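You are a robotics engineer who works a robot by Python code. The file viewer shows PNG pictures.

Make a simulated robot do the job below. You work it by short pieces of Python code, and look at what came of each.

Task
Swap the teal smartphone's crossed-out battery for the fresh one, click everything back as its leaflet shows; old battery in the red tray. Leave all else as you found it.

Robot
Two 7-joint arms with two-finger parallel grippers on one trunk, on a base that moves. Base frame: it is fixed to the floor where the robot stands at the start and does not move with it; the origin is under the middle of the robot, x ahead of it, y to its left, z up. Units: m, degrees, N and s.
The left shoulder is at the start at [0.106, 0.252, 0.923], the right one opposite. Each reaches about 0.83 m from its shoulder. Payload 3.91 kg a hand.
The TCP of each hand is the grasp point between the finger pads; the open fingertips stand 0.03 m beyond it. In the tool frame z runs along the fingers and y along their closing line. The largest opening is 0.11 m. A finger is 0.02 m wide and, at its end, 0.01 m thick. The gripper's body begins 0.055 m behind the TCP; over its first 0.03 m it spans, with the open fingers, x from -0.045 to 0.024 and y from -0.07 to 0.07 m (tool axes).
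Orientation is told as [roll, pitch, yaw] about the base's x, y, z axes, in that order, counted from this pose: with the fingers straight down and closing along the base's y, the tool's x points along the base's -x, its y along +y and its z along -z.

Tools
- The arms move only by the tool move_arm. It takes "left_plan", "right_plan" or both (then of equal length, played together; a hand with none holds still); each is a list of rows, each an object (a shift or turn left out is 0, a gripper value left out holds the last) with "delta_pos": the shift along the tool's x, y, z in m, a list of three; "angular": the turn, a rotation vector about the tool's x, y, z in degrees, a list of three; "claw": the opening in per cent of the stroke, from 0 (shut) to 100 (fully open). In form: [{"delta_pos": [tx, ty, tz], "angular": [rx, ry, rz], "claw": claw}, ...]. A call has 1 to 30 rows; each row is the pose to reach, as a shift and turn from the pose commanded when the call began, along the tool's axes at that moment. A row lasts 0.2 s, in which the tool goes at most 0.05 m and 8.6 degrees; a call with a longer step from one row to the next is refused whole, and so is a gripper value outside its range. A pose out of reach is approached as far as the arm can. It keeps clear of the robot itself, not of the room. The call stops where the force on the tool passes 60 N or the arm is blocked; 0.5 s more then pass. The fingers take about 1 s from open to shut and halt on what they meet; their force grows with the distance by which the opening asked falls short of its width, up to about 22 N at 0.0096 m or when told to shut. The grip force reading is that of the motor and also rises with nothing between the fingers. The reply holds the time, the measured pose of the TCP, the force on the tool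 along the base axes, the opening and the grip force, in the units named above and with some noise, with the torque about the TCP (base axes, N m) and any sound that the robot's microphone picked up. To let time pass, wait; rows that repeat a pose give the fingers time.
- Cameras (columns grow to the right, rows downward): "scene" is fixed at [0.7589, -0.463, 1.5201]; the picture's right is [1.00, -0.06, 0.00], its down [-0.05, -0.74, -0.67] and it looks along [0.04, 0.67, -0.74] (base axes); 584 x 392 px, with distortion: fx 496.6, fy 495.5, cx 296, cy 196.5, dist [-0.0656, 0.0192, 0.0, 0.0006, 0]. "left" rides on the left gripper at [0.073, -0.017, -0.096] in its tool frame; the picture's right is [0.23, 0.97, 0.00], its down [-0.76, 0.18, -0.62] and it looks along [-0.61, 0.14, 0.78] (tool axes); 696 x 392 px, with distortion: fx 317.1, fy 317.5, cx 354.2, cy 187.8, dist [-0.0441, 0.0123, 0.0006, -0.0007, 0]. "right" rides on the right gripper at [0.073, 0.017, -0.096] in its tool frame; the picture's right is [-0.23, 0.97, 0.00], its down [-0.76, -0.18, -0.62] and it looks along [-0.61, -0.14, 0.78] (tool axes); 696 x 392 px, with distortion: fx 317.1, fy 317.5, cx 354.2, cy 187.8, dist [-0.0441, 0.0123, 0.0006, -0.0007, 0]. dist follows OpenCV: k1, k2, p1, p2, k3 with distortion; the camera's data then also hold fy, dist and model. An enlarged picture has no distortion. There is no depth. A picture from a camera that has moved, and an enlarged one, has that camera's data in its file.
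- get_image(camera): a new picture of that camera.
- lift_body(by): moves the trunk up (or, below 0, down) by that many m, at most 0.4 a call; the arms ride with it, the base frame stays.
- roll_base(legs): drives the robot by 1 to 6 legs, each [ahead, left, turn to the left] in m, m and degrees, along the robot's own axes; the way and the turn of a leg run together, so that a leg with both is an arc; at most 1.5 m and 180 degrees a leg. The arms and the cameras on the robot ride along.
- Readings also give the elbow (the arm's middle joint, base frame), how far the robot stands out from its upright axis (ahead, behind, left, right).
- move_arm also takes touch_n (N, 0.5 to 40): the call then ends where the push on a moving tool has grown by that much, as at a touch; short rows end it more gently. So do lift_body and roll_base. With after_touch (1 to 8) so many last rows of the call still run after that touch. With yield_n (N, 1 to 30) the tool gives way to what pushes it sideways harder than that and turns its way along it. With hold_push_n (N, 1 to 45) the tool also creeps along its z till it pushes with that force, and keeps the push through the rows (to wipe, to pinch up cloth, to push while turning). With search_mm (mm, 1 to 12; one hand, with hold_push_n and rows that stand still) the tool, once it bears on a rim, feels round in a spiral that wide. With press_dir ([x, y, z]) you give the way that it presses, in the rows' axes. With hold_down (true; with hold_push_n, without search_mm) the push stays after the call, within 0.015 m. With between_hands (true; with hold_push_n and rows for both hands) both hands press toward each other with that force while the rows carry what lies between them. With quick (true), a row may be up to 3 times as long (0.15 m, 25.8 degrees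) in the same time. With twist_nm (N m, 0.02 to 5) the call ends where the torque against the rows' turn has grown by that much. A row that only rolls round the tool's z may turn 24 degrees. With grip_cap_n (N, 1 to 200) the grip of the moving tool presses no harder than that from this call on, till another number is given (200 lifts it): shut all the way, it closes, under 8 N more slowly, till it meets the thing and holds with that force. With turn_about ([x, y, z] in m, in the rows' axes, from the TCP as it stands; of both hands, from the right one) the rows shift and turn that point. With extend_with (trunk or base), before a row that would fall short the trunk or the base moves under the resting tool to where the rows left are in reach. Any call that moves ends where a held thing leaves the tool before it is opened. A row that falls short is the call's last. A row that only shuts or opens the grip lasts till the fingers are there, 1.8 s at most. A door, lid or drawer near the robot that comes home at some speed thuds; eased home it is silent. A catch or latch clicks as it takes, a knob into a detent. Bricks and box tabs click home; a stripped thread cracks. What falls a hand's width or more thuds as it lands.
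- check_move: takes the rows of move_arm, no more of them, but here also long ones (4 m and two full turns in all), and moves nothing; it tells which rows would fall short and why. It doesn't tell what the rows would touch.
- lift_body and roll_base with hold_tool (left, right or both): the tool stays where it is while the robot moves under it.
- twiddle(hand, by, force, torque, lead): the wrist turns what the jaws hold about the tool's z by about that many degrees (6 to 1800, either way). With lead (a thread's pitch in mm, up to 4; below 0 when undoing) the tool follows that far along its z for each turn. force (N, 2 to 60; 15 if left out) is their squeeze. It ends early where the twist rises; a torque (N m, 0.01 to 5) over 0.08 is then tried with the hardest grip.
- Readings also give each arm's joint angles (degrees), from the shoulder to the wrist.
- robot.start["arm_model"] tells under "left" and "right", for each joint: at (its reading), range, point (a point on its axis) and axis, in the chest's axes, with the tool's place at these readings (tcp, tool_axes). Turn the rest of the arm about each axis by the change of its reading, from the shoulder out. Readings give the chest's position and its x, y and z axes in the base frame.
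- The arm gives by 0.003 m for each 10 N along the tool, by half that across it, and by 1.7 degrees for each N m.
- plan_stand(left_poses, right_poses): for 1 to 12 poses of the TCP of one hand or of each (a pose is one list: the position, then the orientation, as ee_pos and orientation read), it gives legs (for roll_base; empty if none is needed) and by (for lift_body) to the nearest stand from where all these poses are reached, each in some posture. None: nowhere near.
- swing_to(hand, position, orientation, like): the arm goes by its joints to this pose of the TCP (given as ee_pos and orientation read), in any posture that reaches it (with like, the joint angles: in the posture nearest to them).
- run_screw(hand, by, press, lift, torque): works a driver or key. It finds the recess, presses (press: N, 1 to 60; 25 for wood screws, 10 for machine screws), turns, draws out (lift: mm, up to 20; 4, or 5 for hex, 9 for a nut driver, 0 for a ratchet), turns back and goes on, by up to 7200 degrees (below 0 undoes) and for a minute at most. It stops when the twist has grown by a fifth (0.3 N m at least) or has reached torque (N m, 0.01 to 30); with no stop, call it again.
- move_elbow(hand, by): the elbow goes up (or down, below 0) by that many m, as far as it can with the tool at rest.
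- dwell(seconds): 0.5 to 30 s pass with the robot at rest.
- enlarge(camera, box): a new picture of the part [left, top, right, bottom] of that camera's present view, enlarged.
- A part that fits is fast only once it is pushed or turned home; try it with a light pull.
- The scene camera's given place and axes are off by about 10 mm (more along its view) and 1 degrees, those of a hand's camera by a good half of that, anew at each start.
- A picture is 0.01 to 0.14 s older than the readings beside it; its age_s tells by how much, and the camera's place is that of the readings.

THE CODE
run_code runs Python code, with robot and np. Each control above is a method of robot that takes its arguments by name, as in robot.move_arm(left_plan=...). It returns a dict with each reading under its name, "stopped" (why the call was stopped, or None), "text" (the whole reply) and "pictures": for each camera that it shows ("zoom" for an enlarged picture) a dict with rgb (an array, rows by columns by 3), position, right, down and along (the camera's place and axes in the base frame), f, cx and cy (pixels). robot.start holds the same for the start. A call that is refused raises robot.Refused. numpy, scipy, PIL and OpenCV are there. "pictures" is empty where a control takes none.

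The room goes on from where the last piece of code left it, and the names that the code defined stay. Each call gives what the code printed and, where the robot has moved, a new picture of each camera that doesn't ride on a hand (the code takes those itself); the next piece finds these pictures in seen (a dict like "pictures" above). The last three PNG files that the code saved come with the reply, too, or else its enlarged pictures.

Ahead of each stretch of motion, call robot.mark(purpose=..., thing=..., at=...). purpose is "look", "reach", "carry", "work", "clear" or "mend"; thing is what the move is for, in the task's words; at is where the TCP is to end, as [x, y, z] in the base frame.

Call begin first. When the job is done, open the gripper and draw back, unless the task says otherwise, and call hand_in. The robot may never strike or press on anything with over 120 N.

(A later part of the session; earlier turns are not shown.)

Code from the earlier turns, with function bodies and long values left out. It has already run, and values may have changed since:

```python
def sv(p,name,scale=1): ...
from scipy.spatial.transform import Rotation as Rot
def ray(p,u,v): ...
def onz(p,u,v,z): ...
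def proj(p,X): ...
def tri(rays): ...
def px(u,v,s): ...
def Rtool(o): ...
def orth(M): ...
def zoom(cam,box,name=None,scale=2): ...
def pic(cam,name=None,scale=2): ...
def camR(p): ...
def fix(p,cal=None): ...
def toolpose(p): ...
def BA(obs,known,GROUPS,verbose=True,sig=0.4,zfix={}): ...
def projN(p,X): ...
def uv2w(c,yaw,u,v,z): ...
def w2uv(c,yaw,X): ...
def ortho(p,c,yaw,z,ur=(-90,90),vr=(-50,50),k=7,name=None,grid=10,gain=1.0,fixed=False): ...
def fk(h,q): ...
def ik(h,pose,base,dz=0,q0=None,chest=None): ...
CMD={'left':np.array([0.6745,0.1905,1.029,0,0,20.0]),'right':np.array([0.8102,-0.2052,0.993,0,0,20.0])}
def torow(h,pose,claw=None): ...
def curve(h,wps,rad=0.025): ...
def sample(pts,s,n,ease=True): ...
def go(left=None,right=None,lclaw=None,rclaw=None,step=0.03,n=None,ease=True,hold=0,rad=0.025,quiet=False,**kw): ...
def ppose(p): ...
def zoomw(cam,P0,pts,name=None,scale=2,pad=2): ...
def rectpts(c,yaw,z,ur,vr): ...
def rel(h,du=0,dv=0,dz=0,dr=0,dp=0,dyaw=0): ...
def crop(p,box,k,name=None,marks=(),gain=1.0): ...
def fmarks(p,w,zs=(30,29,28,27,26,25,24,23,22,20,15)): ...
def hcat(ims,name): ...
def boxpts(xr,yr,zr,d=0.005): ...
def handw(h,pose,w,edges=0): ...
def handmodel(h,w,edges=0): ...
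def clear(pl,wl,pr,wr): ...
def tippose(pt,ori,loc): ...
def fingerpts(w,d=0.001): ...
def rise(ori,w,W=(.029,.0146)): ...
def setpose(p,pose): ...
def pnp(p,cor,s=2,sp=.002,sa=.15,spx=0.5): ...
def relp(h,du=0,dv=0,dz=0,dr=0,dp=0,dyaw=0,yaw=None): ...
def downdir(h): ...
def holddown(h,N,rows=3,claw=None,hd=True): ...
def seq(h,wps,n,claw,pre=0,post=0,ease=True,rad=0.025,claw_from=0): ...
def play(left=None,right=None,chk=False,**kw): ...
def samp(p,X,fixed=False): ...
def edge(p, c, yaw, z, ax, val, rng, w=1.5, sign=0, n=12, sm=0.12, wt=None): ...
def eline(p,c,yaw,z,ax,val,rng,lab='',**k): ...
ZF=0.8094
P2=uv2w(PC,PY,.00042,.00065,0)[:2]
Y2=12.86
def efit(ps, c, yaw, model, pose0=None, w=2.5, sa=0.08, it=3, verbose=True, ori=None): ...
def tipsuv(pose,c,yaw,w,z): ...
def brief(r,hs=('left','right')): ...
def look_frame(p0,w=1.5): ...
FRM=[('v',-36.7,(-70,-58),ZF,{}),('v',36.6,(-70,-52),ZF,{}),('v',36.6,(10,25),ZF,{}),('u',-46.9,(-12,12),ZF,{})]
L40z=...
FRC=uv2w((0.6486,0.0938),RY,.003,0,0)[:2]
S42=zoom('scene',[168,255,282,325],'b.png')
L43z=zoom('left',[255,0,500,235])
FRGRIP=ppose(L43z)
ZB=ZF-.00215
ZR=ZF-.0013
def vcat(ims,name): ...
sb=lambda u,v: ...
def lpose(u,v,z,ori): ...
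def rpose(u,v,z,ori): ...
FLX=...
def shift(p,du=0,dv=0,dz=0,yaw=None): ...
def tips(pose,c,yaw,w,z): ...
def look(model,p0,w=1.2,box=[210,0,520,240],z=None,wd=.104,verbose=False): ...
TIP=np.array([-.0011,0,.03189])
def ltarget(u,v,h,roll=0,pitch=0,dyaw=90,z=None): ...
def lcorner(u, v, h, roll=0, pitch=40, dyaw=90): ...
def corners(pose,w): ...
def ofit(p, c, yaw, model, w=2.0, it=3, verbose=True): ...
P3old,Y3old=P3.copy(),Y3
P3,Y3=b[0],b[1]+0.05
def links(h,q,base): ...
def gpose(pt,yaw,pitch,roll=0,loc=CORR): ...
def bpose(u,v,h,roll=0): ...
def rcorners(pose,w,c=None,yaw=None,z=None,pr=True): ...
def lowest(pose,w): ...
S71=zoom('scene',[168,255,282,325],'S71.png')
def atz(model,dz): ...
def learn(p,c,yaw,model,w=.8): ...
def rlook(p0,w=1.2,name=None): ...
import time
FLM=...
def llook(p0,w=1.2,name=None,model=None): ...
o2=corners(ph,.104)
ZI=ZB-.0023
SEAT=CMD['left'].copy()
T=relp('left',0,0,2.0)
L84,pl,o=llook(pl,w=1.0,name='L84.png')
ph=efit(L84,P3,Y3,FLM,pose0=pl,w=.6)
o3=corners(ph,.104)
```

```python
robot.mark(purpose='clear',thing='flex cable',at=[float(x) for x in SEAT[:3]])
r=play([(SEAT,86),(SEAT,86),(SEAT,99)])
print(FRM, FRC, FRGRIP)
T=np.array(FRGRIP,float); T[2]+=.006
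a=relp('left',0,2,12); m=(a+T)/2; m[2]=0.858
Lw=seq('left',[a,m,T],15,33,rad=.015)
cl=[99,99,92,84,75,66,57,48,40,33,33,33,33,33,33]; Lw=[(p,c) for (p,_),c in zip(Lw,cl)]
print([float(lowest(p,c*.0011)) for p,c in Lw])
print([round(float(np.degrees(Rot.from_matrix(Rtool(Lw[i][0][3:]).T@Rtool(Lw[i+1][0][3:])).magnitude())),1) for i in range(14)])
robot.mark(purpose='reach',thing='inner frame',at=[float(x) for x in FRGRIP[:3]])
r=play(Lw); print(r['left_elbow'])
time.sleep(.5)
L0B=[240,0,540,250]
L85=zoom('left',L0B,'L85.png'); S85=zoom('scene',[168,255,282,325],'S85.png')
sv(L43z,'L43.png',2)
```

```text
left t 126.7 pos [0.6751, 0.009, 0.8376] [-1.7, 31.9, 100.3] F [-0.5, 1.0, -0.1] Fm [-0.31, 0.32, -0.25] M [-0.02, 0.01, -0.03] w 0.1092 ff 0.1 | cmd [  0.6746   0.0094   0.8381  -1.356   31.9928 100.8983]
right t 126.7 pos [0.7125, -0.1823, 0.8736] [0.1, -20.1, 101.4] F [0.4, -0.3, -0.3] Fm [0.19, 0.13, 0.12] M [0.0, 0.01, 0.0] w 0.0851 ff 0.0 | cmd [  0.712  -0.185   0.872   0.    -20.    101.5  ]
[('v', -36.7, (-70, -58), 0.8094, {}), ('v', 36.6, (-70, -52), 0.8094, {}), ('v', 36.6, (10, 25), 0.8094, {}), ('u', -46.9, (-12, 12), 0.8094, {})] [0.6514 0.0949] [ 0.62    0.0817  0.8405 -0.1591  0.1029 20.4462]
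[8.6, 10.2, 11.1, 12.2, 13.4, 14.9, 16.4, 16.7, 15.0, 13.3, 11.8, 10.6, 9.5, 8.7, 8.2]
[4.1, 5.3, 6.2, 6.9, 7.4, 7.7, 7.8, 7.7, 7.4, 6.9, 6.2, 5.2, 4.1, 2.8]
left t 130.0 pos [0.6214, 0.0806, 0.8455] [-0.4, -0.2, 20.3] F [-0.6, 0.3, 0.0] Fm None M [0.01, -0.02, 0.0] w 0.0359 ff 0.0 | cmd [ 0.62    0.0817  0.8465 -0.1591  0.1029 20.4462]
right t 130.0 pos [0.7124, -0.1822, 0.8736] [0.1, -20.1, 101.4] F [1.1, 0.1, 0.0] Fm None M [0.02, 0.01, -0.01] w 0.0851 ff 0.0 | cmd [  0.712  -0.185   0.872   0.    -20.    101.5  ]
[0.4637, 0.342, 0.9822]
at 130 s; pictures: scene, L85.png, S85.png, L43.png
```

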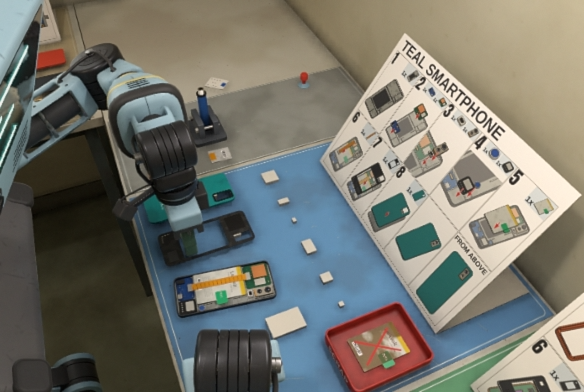

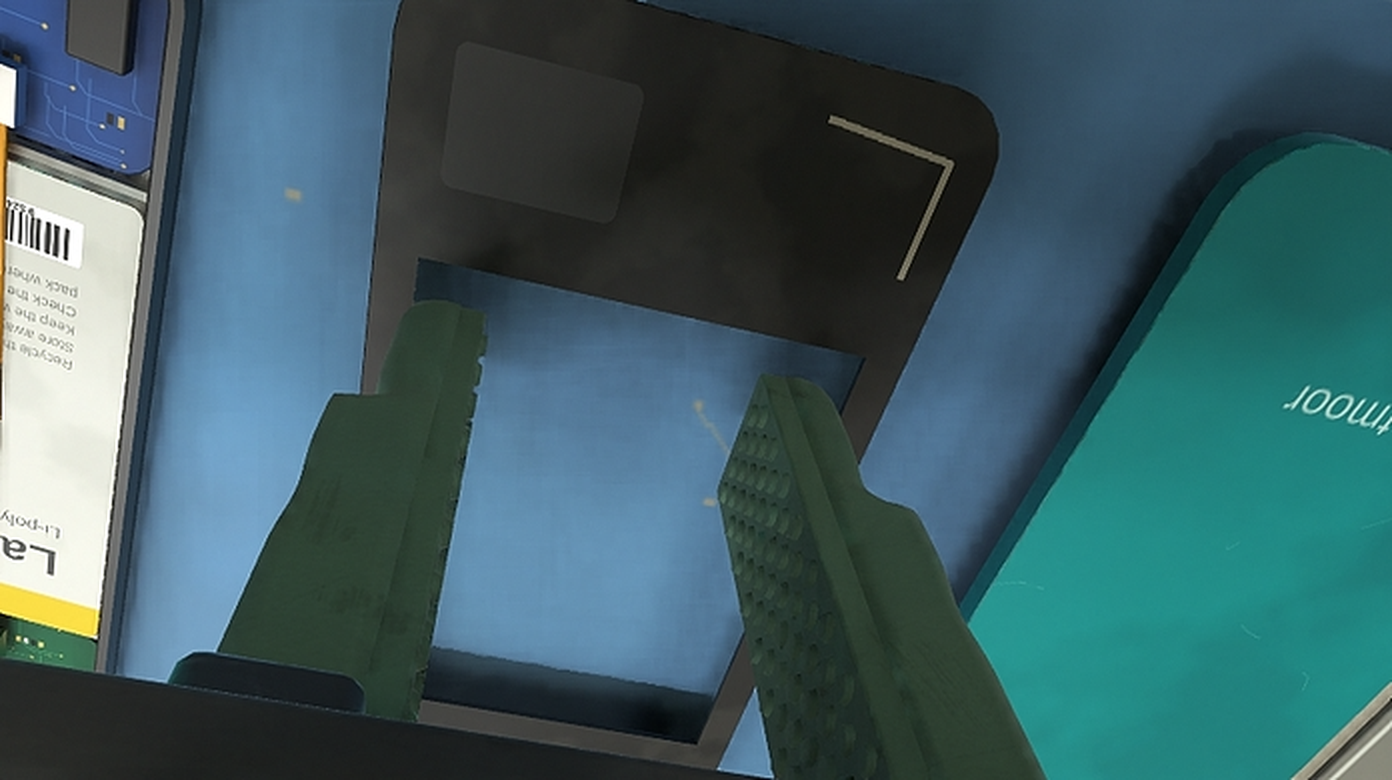

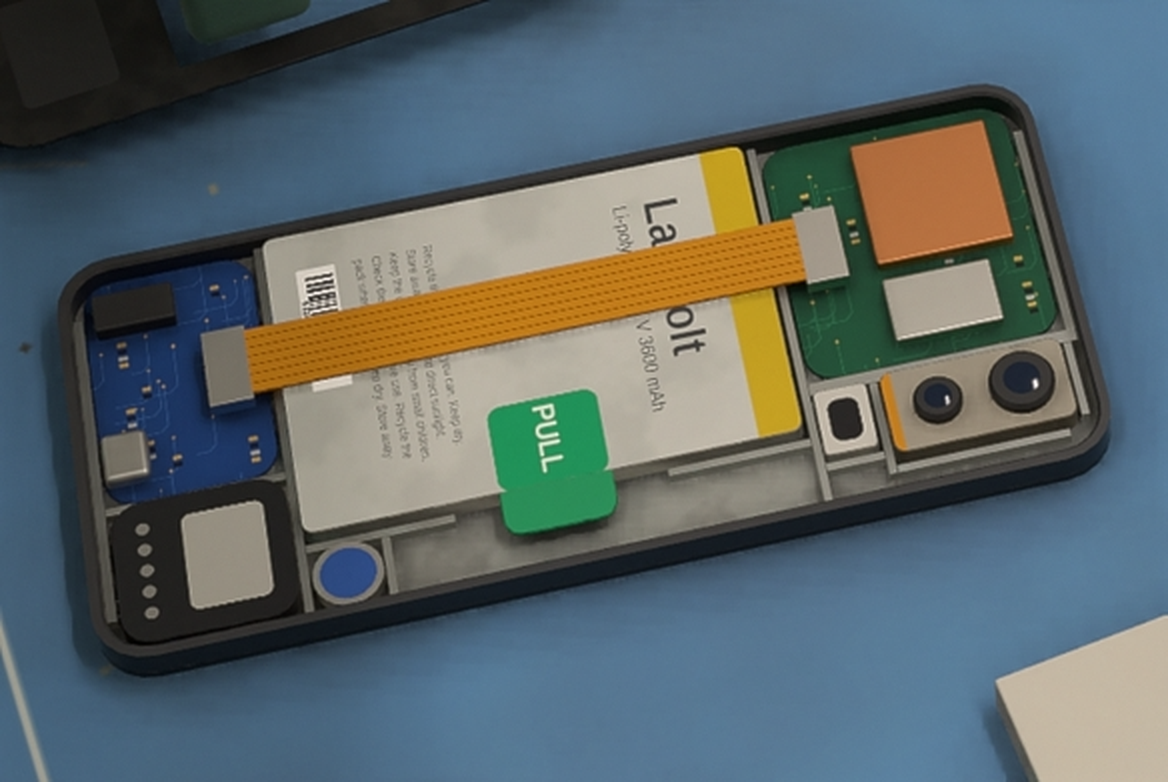

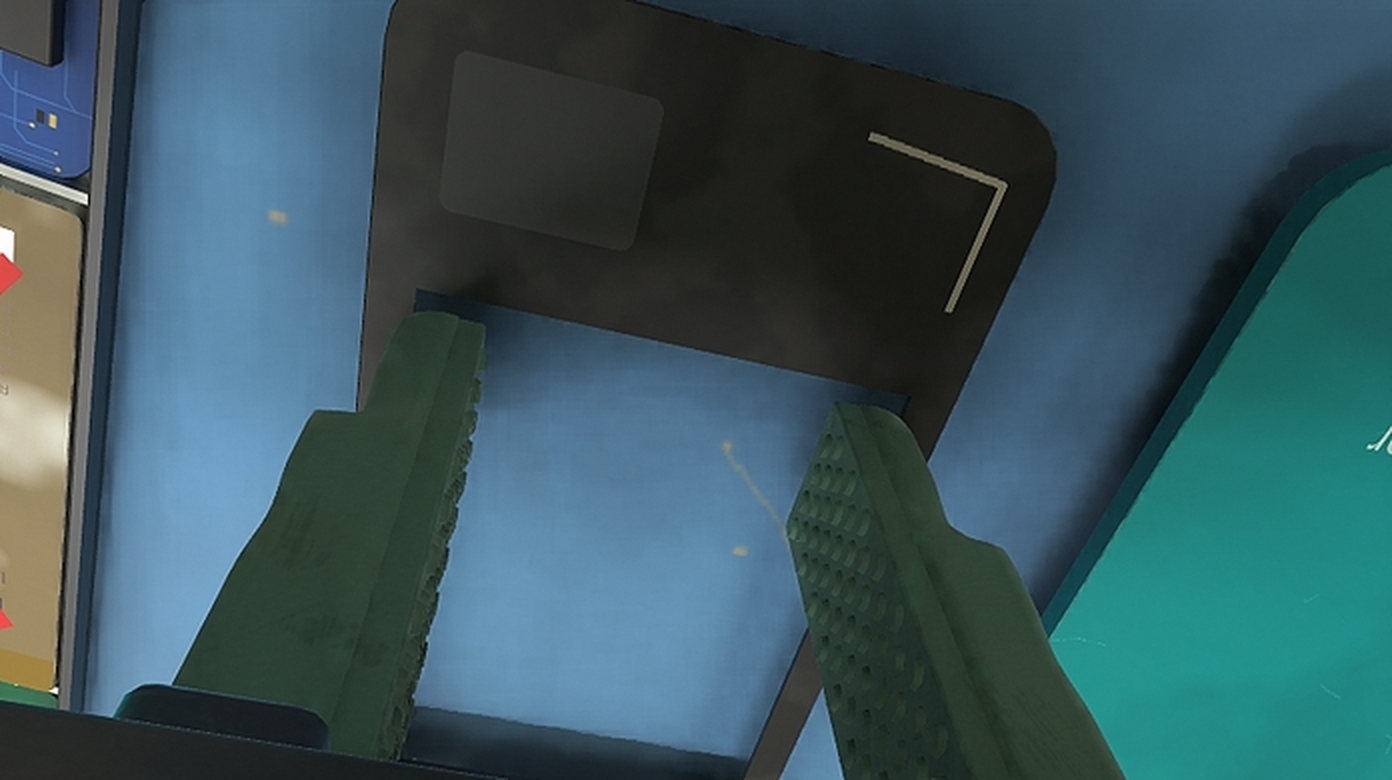

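```python
S85=zoom('scene',[168,255,282,325])
CHS=learn(S71,P3,Y3,[('u',-49.22,(-5,3),ZI,{'sign':1}),('u',34.36,(20,30),ZI,{'sign':-1}),('u',34.36,(-8,3),ZI,{'sign':-1}),('v',36.71,(-65,65),ZR,{'sign':1}),('v',-35.31,(-30,25),ZR,{'sign':1}),('u',81.0,(-22,22),ZR,{'sign':1})],w=.5)
c4,y4=ofit(S85,uv2w(P3,Y3,0,.001,0),Y3,CHS,w=.9); print(w2uv(P3,Y3,c4)*1000,y4-Y3)
y4+=0.17
for lab,ax,val,rng,sg in (('+v out','v',36.8,(-65,65),1),('-v out','v',-36.9,(-65,65),-1),('+v in','v',35.2,(40,65),1),('-v in','v',-35.3,(-30,25),1),('far out','u',81,(-22,22),1),('far in','u',79.4,(-22,22),1),('near in','u',-79.4,(-22,22),0),('near out','u',-81,(-22,22),0)):
    eline(S85,c4,y4,ZR,ax,val,rng,lab,w=.5,sign=sg,**({'wt':[-1,0,1]} if lab=='-v out' else {}))
# the frame as it sat, against the flex
print(P2,Y2,P3old,Y3old)
pf=efit(L85,FRC,20.5,FRM+[('u',32.9,(0,25),ZF,{})],w=2.5); tips(pf,FRC,20.5,.055,ZF)
p43=efit(L43z,FRC,20.5,FRM,w=2.5); tips(p43,FRC,20.5,.0616,ZF)
p40=efit(L40z,FRC,20.5,FRM,pose0=p43,ori=p43[3:],w=2.5); tips(p40,FRC,20.5,.0616,ZF)
sv(L40z,'L40.png',2)
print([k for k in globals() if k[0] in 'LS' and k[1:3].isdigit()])
```

```text
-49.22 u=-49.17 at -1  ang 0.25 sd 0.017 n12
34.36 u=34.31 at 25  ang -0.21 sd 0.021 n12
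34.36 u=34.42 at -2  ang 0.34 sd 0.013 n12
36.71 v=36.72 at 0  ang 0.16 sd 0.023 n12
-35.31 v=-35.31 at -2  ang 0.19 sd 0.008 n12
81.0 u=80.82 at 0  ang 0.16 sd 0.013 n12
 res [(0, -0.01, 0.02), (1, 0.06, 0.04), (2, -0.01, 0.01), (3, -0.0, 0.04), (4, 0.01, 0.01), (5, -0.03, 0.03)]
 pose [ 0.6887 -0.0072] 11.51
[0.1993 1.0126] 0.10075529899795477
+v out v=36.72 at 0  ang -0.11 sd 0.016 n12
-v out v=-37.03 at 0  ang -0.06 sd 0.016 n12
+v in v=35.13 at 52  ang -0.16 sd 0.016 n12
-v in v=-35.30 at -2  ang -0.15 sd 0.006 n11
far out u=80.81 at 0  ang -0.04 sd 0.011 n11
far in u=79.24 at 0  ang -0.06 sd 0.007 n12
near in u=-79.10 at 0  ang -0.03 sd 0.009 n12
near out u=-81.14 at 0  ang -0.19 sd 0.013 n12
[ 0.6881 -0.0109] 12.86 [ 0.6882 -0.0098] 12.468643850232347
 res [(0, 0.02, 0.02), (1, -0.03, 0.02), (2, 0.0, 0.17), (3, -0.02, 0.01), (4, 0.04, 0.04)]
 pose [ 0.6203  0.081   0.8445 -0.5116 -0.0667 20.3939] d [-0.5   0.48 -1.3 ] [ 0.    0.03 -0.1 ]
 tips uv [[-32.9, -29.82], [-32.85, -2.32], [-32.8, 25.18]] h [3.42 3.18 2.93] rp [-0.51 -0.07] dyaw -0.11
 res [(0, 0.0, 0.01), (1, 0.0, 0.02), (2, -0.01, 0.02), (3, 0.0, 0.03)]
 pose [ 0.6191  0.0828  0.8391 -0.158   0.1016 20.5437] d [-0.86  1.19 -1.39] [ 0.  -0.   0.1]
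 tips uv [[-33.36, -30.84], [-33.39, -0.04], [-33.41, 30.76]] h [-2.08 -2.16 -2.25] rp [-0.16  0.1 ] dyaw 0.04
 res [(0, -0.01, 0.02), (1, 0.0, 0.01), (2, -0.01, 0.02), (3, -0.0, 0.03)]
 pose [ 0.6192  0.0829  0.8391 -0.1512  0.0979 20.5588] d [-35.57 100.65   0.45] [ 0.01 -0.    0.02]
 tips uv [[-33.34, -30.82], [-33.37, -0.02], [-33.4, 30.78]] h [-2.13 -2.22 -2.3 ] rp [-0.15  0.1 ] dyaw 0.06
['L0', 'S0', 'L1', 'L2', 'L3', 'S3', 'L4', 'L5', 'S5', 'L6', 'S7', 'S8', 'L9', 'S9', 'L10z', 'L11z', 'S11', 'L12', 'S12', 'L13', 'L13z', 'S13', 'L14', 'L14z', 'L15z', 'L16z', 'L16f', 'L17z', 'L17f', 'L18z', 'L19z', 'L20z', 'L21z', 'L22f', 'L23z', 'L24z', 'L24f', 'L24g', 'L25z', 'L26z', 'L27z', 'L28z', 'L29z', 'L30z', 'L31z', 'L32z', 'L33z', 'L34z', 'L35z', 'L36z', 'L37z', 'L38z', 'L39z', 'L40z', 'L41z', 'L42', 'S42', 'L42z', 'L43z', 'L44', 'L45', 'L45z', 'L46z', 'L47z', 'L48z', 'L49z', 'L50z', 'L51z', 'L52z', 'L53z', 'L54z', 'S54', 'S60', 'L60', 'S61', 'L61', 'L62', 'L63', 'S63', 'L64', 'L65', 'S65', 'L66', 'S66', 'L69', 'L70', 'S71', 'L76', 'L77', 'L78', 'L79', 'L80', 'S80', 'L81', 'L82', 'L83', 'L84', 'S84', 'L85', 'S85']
at 130 s; pictures: L40.png
```

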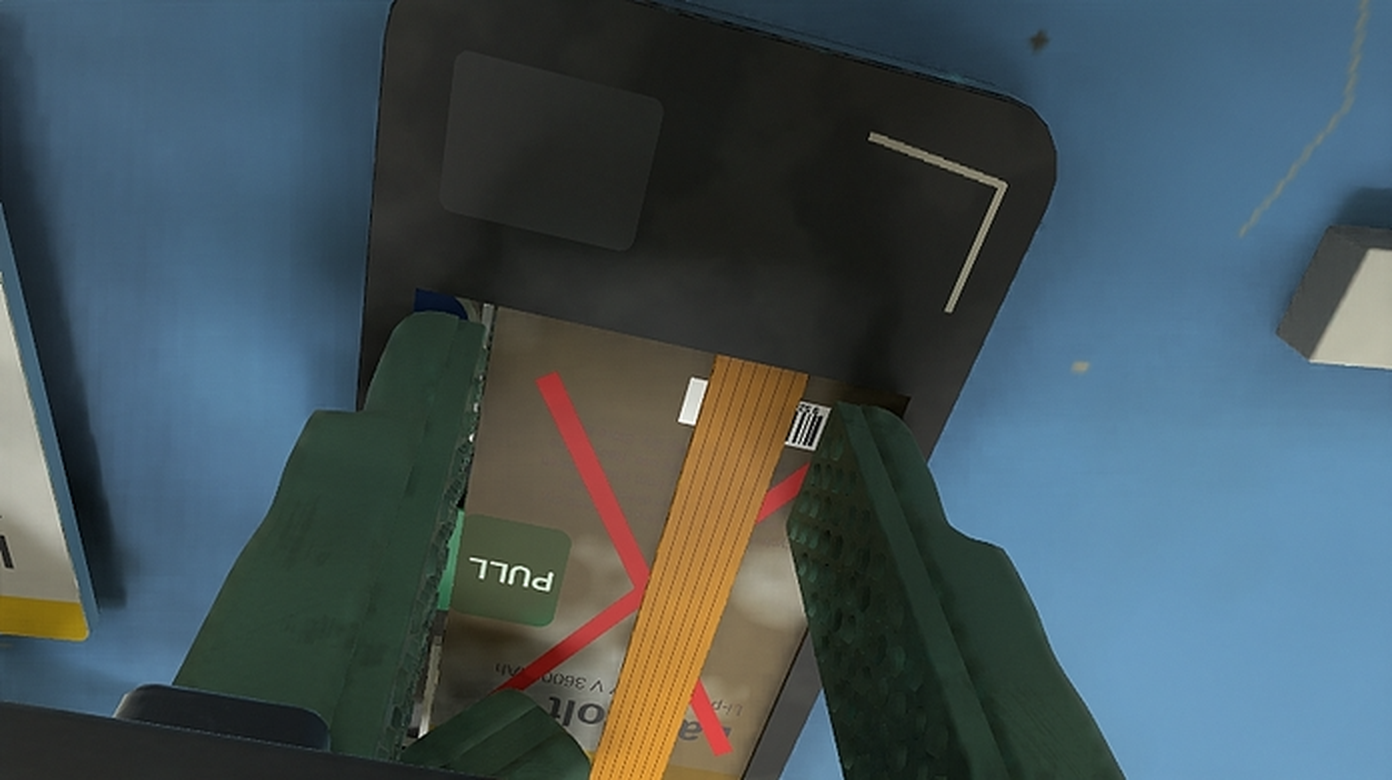

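```python
P3,Y3=c4,y4-0.08; PY=Y3
for nm in ('L38z','L39z'):
    z=globals()[nm]; p=efit(z,P2,Y2,FRM,w=2.0,verbose=False); q=setpose(z,p); print(nm); tips(p,P2,Y2,.06,ZF)
    eline(q,P2,Y2,ZB+.0005,'v',17.7,(-30,0),'flex+',w=.8); eline(q,P2,Y2,ZB+.0005,'v',5.7,(-33,-16),'flex-',w=.8); eline(q,P2,Y2,ZB,'u',-42.5,(19,23),'bar',w=.8,sign=1); eline(q,P2,Y2,ZB,'u',-16.25,(-19,-9),'tab',w=.8)
T=rel('left',17,2.1,-4.7,dr=0.35)
r=play(seq('left',[rel('left',16,2.1,-1.5,dr=0.35),T],4,33,rad=.004))
time.sleep(.5)
FRM2=[('v',-36.65,(-54,-44),ZF,{'sign':-1}),('v',36.6,(-54,-36),ZF,{'sign':1}),('v',36.6,(28,50),ZF,{'sign':1}),('u',-46.9,(-25,25),ZF,{'sign':1,'wt':[-1,0,1]}),('u',32.9,(-15,20),ZF,{})]
L86=zoom('left',L0B,'L86.png')
pf=efit(L86,FRC,20.5,FRM2,pose0=shift(pf,17,2.1,-4.7,yaw=20.5),w=2.0); tips(pf,FRC,20.5,.055,ZF)
```

```text
L38z
 tips uv [[-33.01, -30.39], [-33.02, -0.39], [-33.02, 29.61]] h [2.05 2.07 2.09] rp [0.03 0.02] dyaw 0.01
flex+ v=17.91 at -15  ang 0.02 sd 0.031 n12
flex- v=6.21 at -24  ang -0.03 sd 0.028 n12
bar u=-42.35 at 21  ang -1.48 sd 0.033 n12
tab u=-16.26 at -14  ang -0.19 sd 0.030 n12
L39z
 tips uv [[-32.94, -29.83], [-32.96, 0.17], [-32.98, 30.17]] h [-2.25 -2.24 -2.22] rp [ 0.02 -0.  ] dyaw 0.04
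flex+ v=17.92 at -15  ang 0.11 sd 0.028 n11
flex- v=6.23 at -24  ang 0.04 sd 0.018 n11
bar u=-42.82 at 21  ang 13.34 sd 0.230 n12
tab u=-16.26 at -14  ang -0.03 sd 0.023 n11
left t 131.1 pos [0.6352, 0.0891, 0.8407] [0.1, -0.2, 20.5] F [-0.3, 0.0, -1.0] Fm None M [0.04, 0.0, 0.0] w 0.0359 ff 0.0 | cmd [ 0.6352  0.0896  0.8418  0.1909  0.1029 20.4462]
right t 131.1 pos [0.7125, -0.1823, 0.8736] [0.1, -20.1, 101.4] F [0.2, 0.8, -0.5] Fm None M [0.0, -0.01, 0.0] w 0.0851 ff 0.0 | cmd [  0.712  -0.185   0.872   0.    -20.    101.5  ]
 res [(0, 0.03, 0.02), (1, -0.04, 0.01), (2, 0.0, 0.02), (3, -0.03, 0.01), (4, 0.04, 0.04)]
 pose [ 0.6349  0.089   0.8395  0.0106 -0.2243 20.4511] d [-1.36  0.19 -1.06] [ 0.01  0.03 -0.02]
 tips uv [[-16.31, -27.16], [-16.29, 0.34], [-16.26, 27.84]] h [-1.82 -1.82 -1.81] rp [ 0.01 -0.22] dyaw -0.05
at 131 s; pictures: scene, L86.png
```

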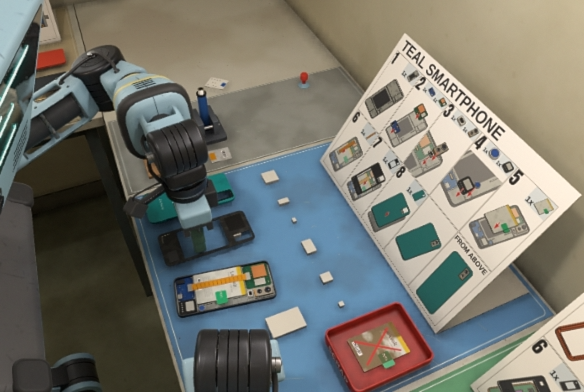

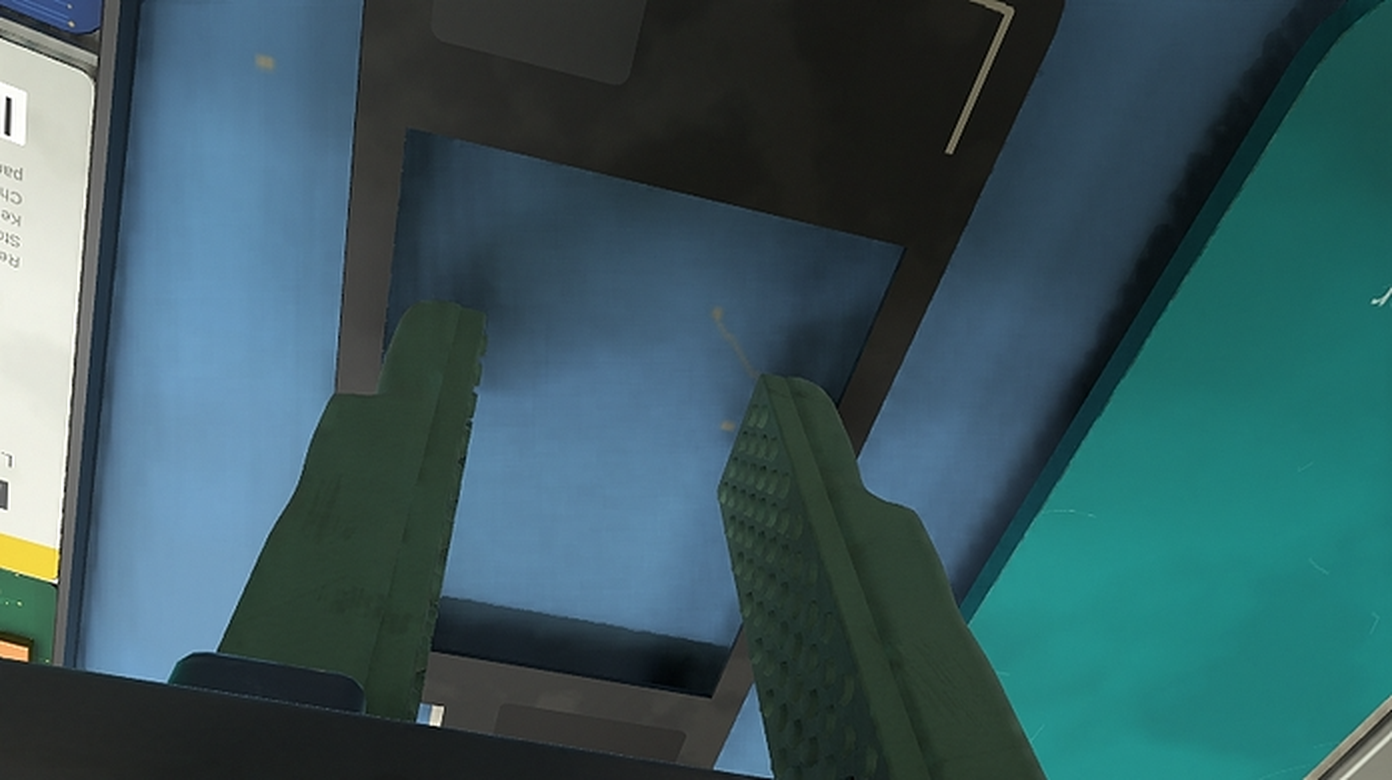

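```python
r=play([(CMD['left'].copy(),47)]*2)
T=tippose(uv2w(P3,Y3,-.0163,0,ZF-.0018+.005),[0.15,0.1,Y3],TIP)
robot.mark(purpose='carry',thing='inner frame onto the phone',at=[float(x) for x in T[:3]-[0,0,.005]])
if 0.042<r['left_width']<0.0445:
    r=play(seq('left',[rel('left',dz=12),shift(T,0,0,8),T],8,47,rad=.008))
    time.sleep(.5)
L87=zoom('left',L0B,'L87.png'); S87=zoom('scene',[168,255,282,325],'S87.png')
```

```text
left t 136.5 pos [0.6352, 0.089, 0.8407] [0.1, -0.3, 20.5] F [0.3, 1.3, -0.8] Fm [-0.04, -0.05, 0.06] M [0.01, -0.02, 0.02] w 0.0432 ff 0.0 | cmd [ 0.6352  0.0896  0.8418  0.1909  0.1029 20.4462]
right t 136.5 pos [0.7125, -0.1823, 0.8736] [0.1, -20.1, 101.4] F [0.3, -0.3, -0.4] Fm [0.15, -0.1, 0.04] M [-0.08, 0.03, 0.01] w 0.0851 ff 0.1 | cmd [  0.712  -0.185   0.872   0.    -20.    101.5  ]
left t 138.8 pos [0.6731, -0.0111, 0.844] [0.3, -0.1, 11.6] F [0.5, 1.1, 0.5] Fm None M [0.0, 0.04, -0.01] w 0.0432 ff 0.1 | cmd [ 0.6717 -0.0108  0.8445  0.15    0.1    11.5976]
right t 138.8 pos [0.7125, -0.1822, 0.8735] [0.1, -20.0, 101.5] F [0.6, 0.3, 0.1] Fm None M [-0.03, 0.01, 0.01] w 0.0851 ff 0.1 | cmd [  0.712  -0.185   0.872   0.    -20.    101.5  ]
at 141 s; pictures: scene, L87.png, S87.png
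```

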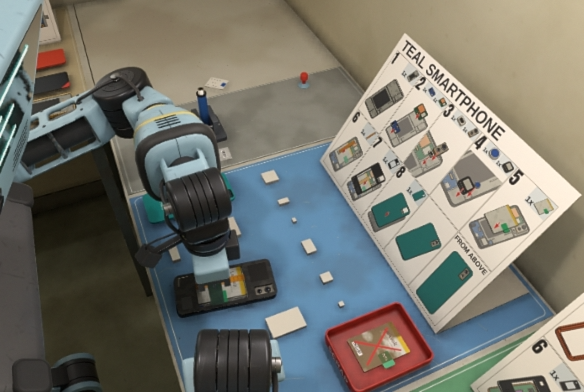

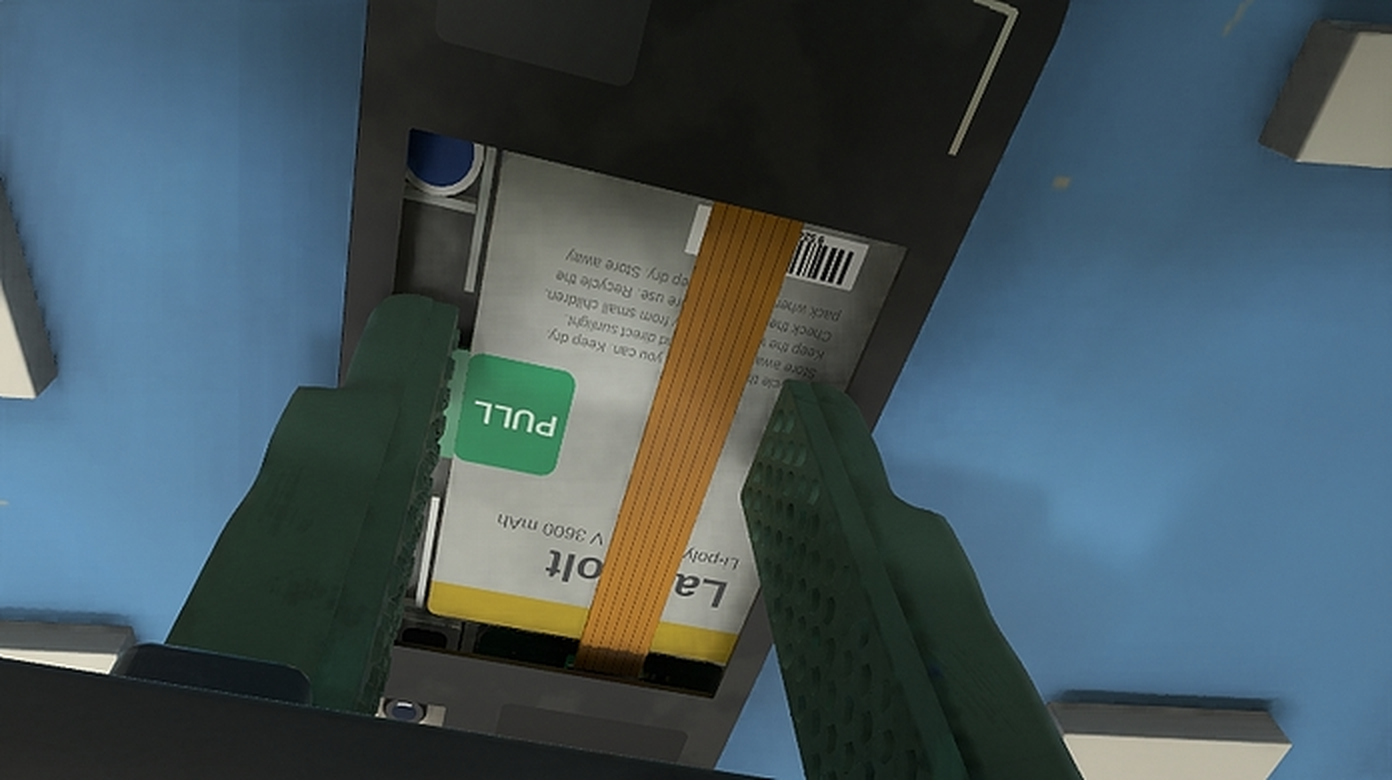

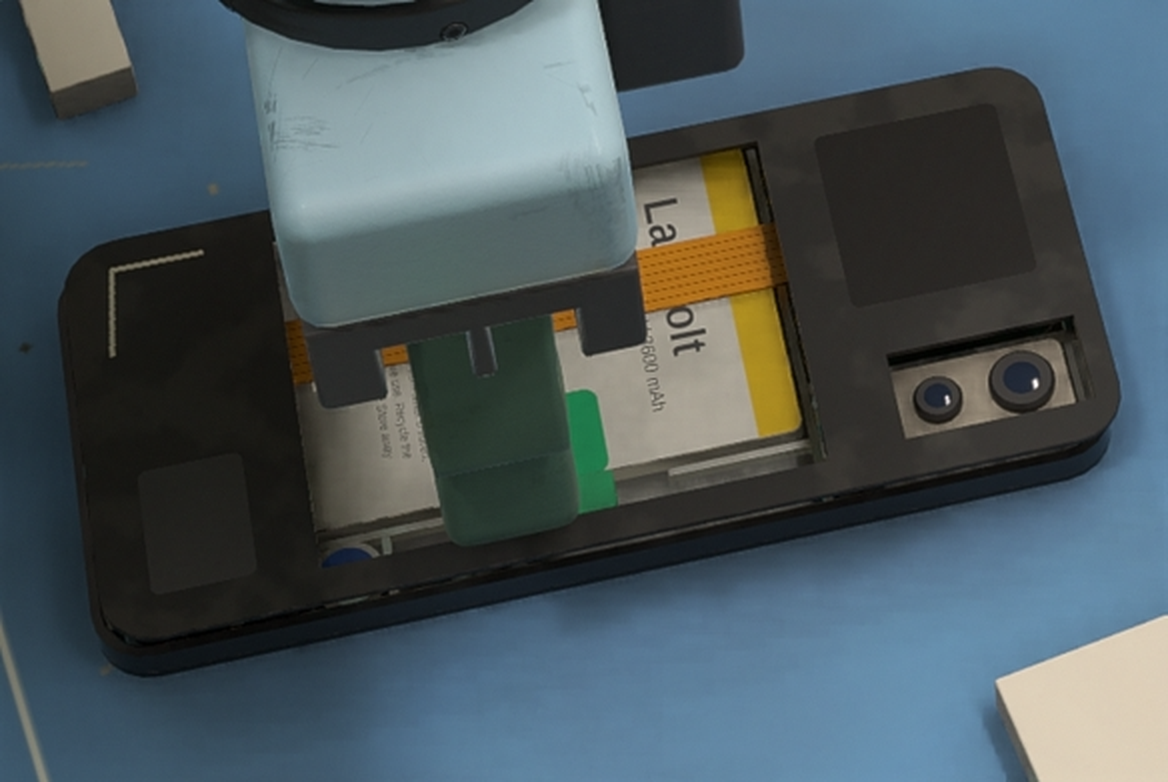

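```python
WIN=learn(S85,P3,Y3,[('u',25.3,(-19,3),ZB,{}),('u',25.3,(20,28),ZB,{}),('v',-5.6,(-13,-2),ZB,{}),('u',-16.4,(-18,-9),ZB,{}),('u',1.3,(-18,-9),ZB,{}),('u',-36.3,(19.5,26),ZB,{'sign':-1}),('v',17.7,(-18,6),ZB+.0005,{'sign':-1,'wt':[1,0,-1]}),('v',5.7,(-18,6),ZB+.0005,{'sign':1,'wt':[1,0,-1]}),('v',27.3,(-41.5,-37.5),ZB,{'sign':-1}),('v',-23.2,(-33,-25),ZI,{'sign':1})],w=.6)
learn(S85,P3,Y3,FLX[4:8],w=.6)
learn(S42,P3old,Y3old,WIN[6:8],w=.8)
p0=ppose(L87)
pl=efit(L87,P3,Y3,WIN[:5]+WIN[6:8],w=2.5,verbose=False); pl=efit(L87,P3,Y3,WIN,pose0=pl,w=.6); a=tips(pl,P3,Y3,.0616,ZF)
FRM3=[FRM2[0],FRM2[1],FRM2[2],('u',-46.9,(-18,2),ZF,{'sign':1}),('u',32.9,(-15,3),ZF,{'sign':1})]
h0=tippose(uv2w(P3,Y3,-.0163,0,ZF-.0018),pl[3:],TIP)
ph=efit(L87,P3,Y3,FRM3,pose0=h0,w=.8,sa=1); b_=tips(ph,P3,Y3,.0616,ZF); print('frame offset',a-b_,(pl-ph)[3:])
```

```text
25.3 u=25.02 at -8  ang -0.08 sd 0.004 n12
25.3 u=25.06 at 24  ang -0.11 sd 0.009 n12
-5.6 v=-5.62 at -8  ang -0.14 sd 0.013 n10
-16.4 u=-16.65 at -14  ang -0.16 sd 0.018 n12
1.3 u=1.02 at -14  ang -0.04 sd 0.015 n12
-36.3 u=-36.50 at 23  ang -0.15 sd 0.037 n12
17.7 v=17.78 at -6  ang -0.09 sd 0.007 n12
5.7 v=5.85 at -6  ang -0.07 sd 0.007 n11
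27.3 v=27.37 at -40  ang -0.12 sd 0.034 n12
-23.2 v=-23.15 at -29  ang -0.22 sd 0.024 n11
-58.98 u=-59.17 at 12  ang -0.24 sd 0.023 n12
45.01 u=44.80 at 12  ang -0.02 sd 0.021 n12
-52.05 u=-52.21 at 12  ang 0.06 sd 0.014 n12
38.11 u=37.93 at 12  ang -0.14 sd 0.016 n12
17.78 v=18.07 at -6  ang 0.06 sd 0.009 n12
5.85 v=6.18 at -6  ang -0.24 sd 0.093 n12
 res [(0, -0.01, 0.01), (1, -0.03, 0.04), (2, 0.02, 0.02), (3, -0.03, 0.02), (4, 0.05, 0.03), (5, 0.03, 0.02), (6, 0.02, 0.02), (7, -0.02, 0.03), (8, 0.01, 0.02), (9, -0.03, 0.02)]
 pose [ 0.6733 -0.0116  0.8444  0.2916 -0.0907 11.4858] d [-0.34  1.34  0.88] [ 0.   -0.02 -0.09]
 tips uv [[-14.89, -31.84], [-14.83, -1.04], [-14.77, 29.75]] h [2.92 3.07 3.23] rp [ 0.29 -0.09] dyaw -0.11
 res [(0, 0.0, 0.01), (1, 0.0, 0.01), (2, -0.01, 0.02), (3, 0.0, 0.0), (4, -0.01, 0.03)]
 pose [ 0.6717 -0.011   0.8394  0.2972 -0.1403 11.6531] d [-1.95  1.99 -4.04] [ 0.01 -0.06  0.08]
 tips uv [[-16.23, -30.87], [-16.26, -0.07], [-16.29, 30.73]] h [-2.01 -1.85 -1.69] rp [ 0.3  -0.14] dyaw 0.06
frame offset [ 1.4245 -0.9718  4.9179] [-0.0056  0.0496 -0.1672]
at 141 s; pictures: none, as the robot has not moved
```

```python
FRIN=b_+np.array([-0.18,-0.26,0]); FRY=ph[5]-0.08
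def wlook(p0,w=1.2,name=None):
    z=zoom('left',L0B,name); p=efit(z,P3,Y3,WIN[:5]+WIN[6:8],pose0=p0,w=w,verbose=False); p=efit(z,P3,Y3,WIN,pose0=p,w=.6); a=tips(p,P3,Y3,.0616,ZF); print('offset from seat',(a-FRIN).round(2),round(p[5]-FRY,2)); return z,p,a-FRIN
r=play(seq('left',[relp('left',-1.3,0.6,-3.6,dr=-.2,dyaw=.08)],3,47))
time.sleep(.5)
L88,pl,d=wlook(shift(pl,-1.4,.6,-3.6),w=1.5,name='L88.png')
```

```text
left t 143.9 pos [0.6715, -0.0121, 0.8396] [-0.3, 0.1, 11.5] F [-0.3, 0.5, -0.2] Fm None M [0.03, 0.03, -0.05] w 0.0432 ff 0.1 | cmd [ 0.6703 -0.0105  0.8409 -0.05    0.1    11.6776]
right t 143.9 pos [0.7124, -0.1823, 0.8736] [0.1, -20.1, 101.4] F [0.5, -0.5, 0.1] Fm None M [0.0, 0.04, 0.0] w 0.0851 ff 0.0 | cmd [  0.712  -0.185   0.872   0.    -20.    101.5  ]
 res [(0, -0.01, 0.01), (1, -0.05, 0.04), (2, 0.02, 0.02), (3, -0.02, 0.02), (4, 0.06, 0.02), (5, 0.02, 0.02), (6, 0.01, 0.02), (7, -0.03, 0.03), (8, 0.03, 0.02), (9, -0.04, 0.02)]
 pose [ 0.6722 -0.0109  0.8412 -0.2775  0.081  11.4474] d [-0.21  0.45  0.89] [ 0.01 -0.02 -0.23]
 tips uv [[-15.97, -31.21], [-15.89, -0.41], [-15.81, 30.39]] h [ 0.04 -0.11 -0.26] rp [-0.28  0.08] dyaw -0.15
offset from seat [ 0.55 -0.07  1.73] -0.13
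at 145 s; pictures: scene, L88.png
```

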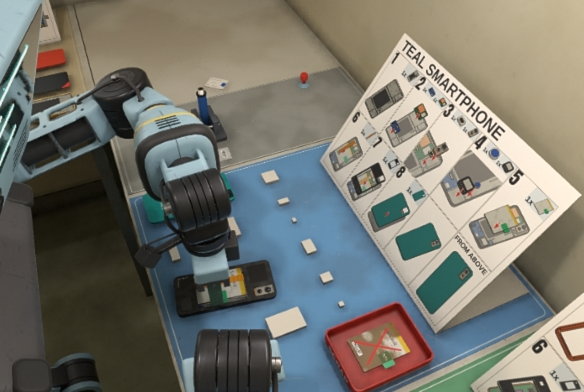

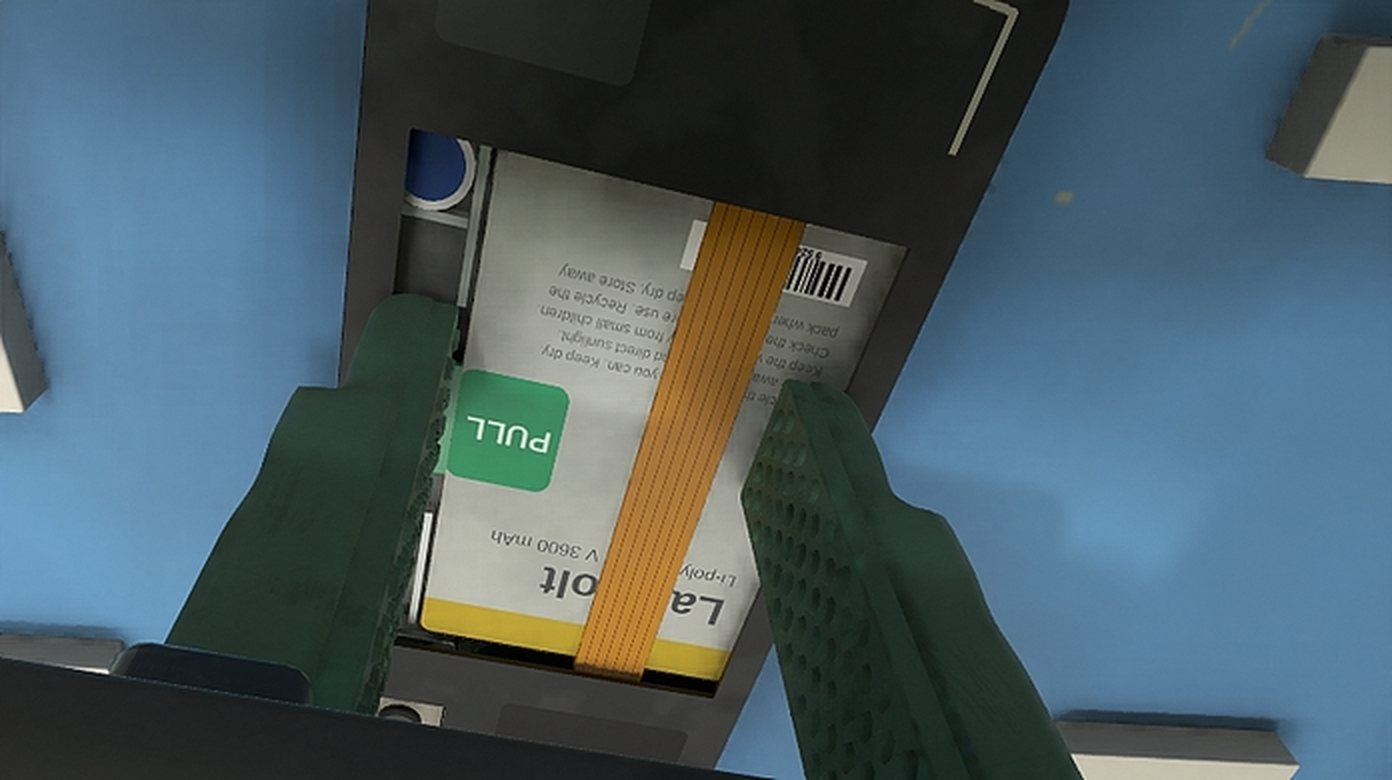

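```python
T=relp('left',-0.5,0.05,-2.0,dyaw=.1)
robot.mark(purpose='work',thing='inner frame (click it in)',at=[float(x) for x in T[:3]])
r=play([(relp('left',-0.5,0.05,-0.6,dyaw=.1),47),(relp('left',-0.5,0.05,-1.3,dyaw=.1),47),(T,47)])
time.sleep(.5)
L89,pl,d=wlook(shift(pl,-.5,0,-1.7),w=1.2,name='L89.png')
ph=efit(L89,P3,Y3,FRM3,pose0=pl,w=.8,sa=1); b_=tips(ph,P3,Y3,.0616,ZF); print('frame vs seat',d+FRIN-b_+[.18,.26,0],(pl-ph)[3:])
S89=zoom('scene',[168,255,282,325],'S89.png')
```

```text
left t 146.4 pos [0.6709, -0.0116, 0.8399] [-0.2, 0.0, 11.5] F [0.1, 0.2, 0.7] Fm None M [0.08, -0.01, -0.02] w 0.0432 ff 0.1 | cmd [ 0.6698 -0.0105  0.8389 -0.05    0.1    11.7776]
right t 146.4 pos [0.7125, -0.1824, 0.8736] [0.1, -20.1, 101.4] F [0.3, 0.2, 0.6] Fm None M [0.01, -0.02, 0.0] w 0.0851 ff 0.2 | cmd [  0.712  -0.185   0.872   0.    -20.    101.5  ]
  >> ['heard: snap']
 res [(0, -0.01, 0.01), (1, -0.08, 0.04), (2, 0.02, 0.02), (3, -0.02, 0.02), (4, 0.07, 0.03), (5, 0.02, 0.02), (6, 0.01, 0.02), (7, -0.04, 0.03), (8, 0.04, 0.02), (9, -0.04, 0.04)]
 pose [ 0.6714 -0.011   0.8397 -0.1271 -0.0782 11.4216] d [0.38 1.35 0.51] [ 0.01 -0.02 -0.18]
 tips uv [[-16.65, -31.06], [-16.56, -0.26], [-16.46, 30.54]] h [-1.48 -1.55 -1.62] rp [-0.13 -0.08] dyaw -0.18
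offset from seat [-0.12  0.07  0.3 ] -0.15
 res [(0, 0.0, 0.02), (1, -0.0, 0.01), (2, 0.0, 0.03), (3, 0.0, 0.01), (4, -0.01, 0.04)]
 pose [ 0.6717 -0.0108  0.8395  0.0519 -0.0742 11.6603] d [0.63 1.54 0.23] [ 0.19 -0.02  0.06]
 tips uv [[-16.25, -30.82], [-16.28, -0.02], [-16.31, 30.78]] h [-1.86 -1.83 -1.8 ] rp [ 0.05 -0.07] dyaw 0.06
frame vs seat [-0.099   0.021   0.2815] [-0.179  -0.004  -0.2388]
at 149 s; pictures: scene, L89.png, S89.png
```

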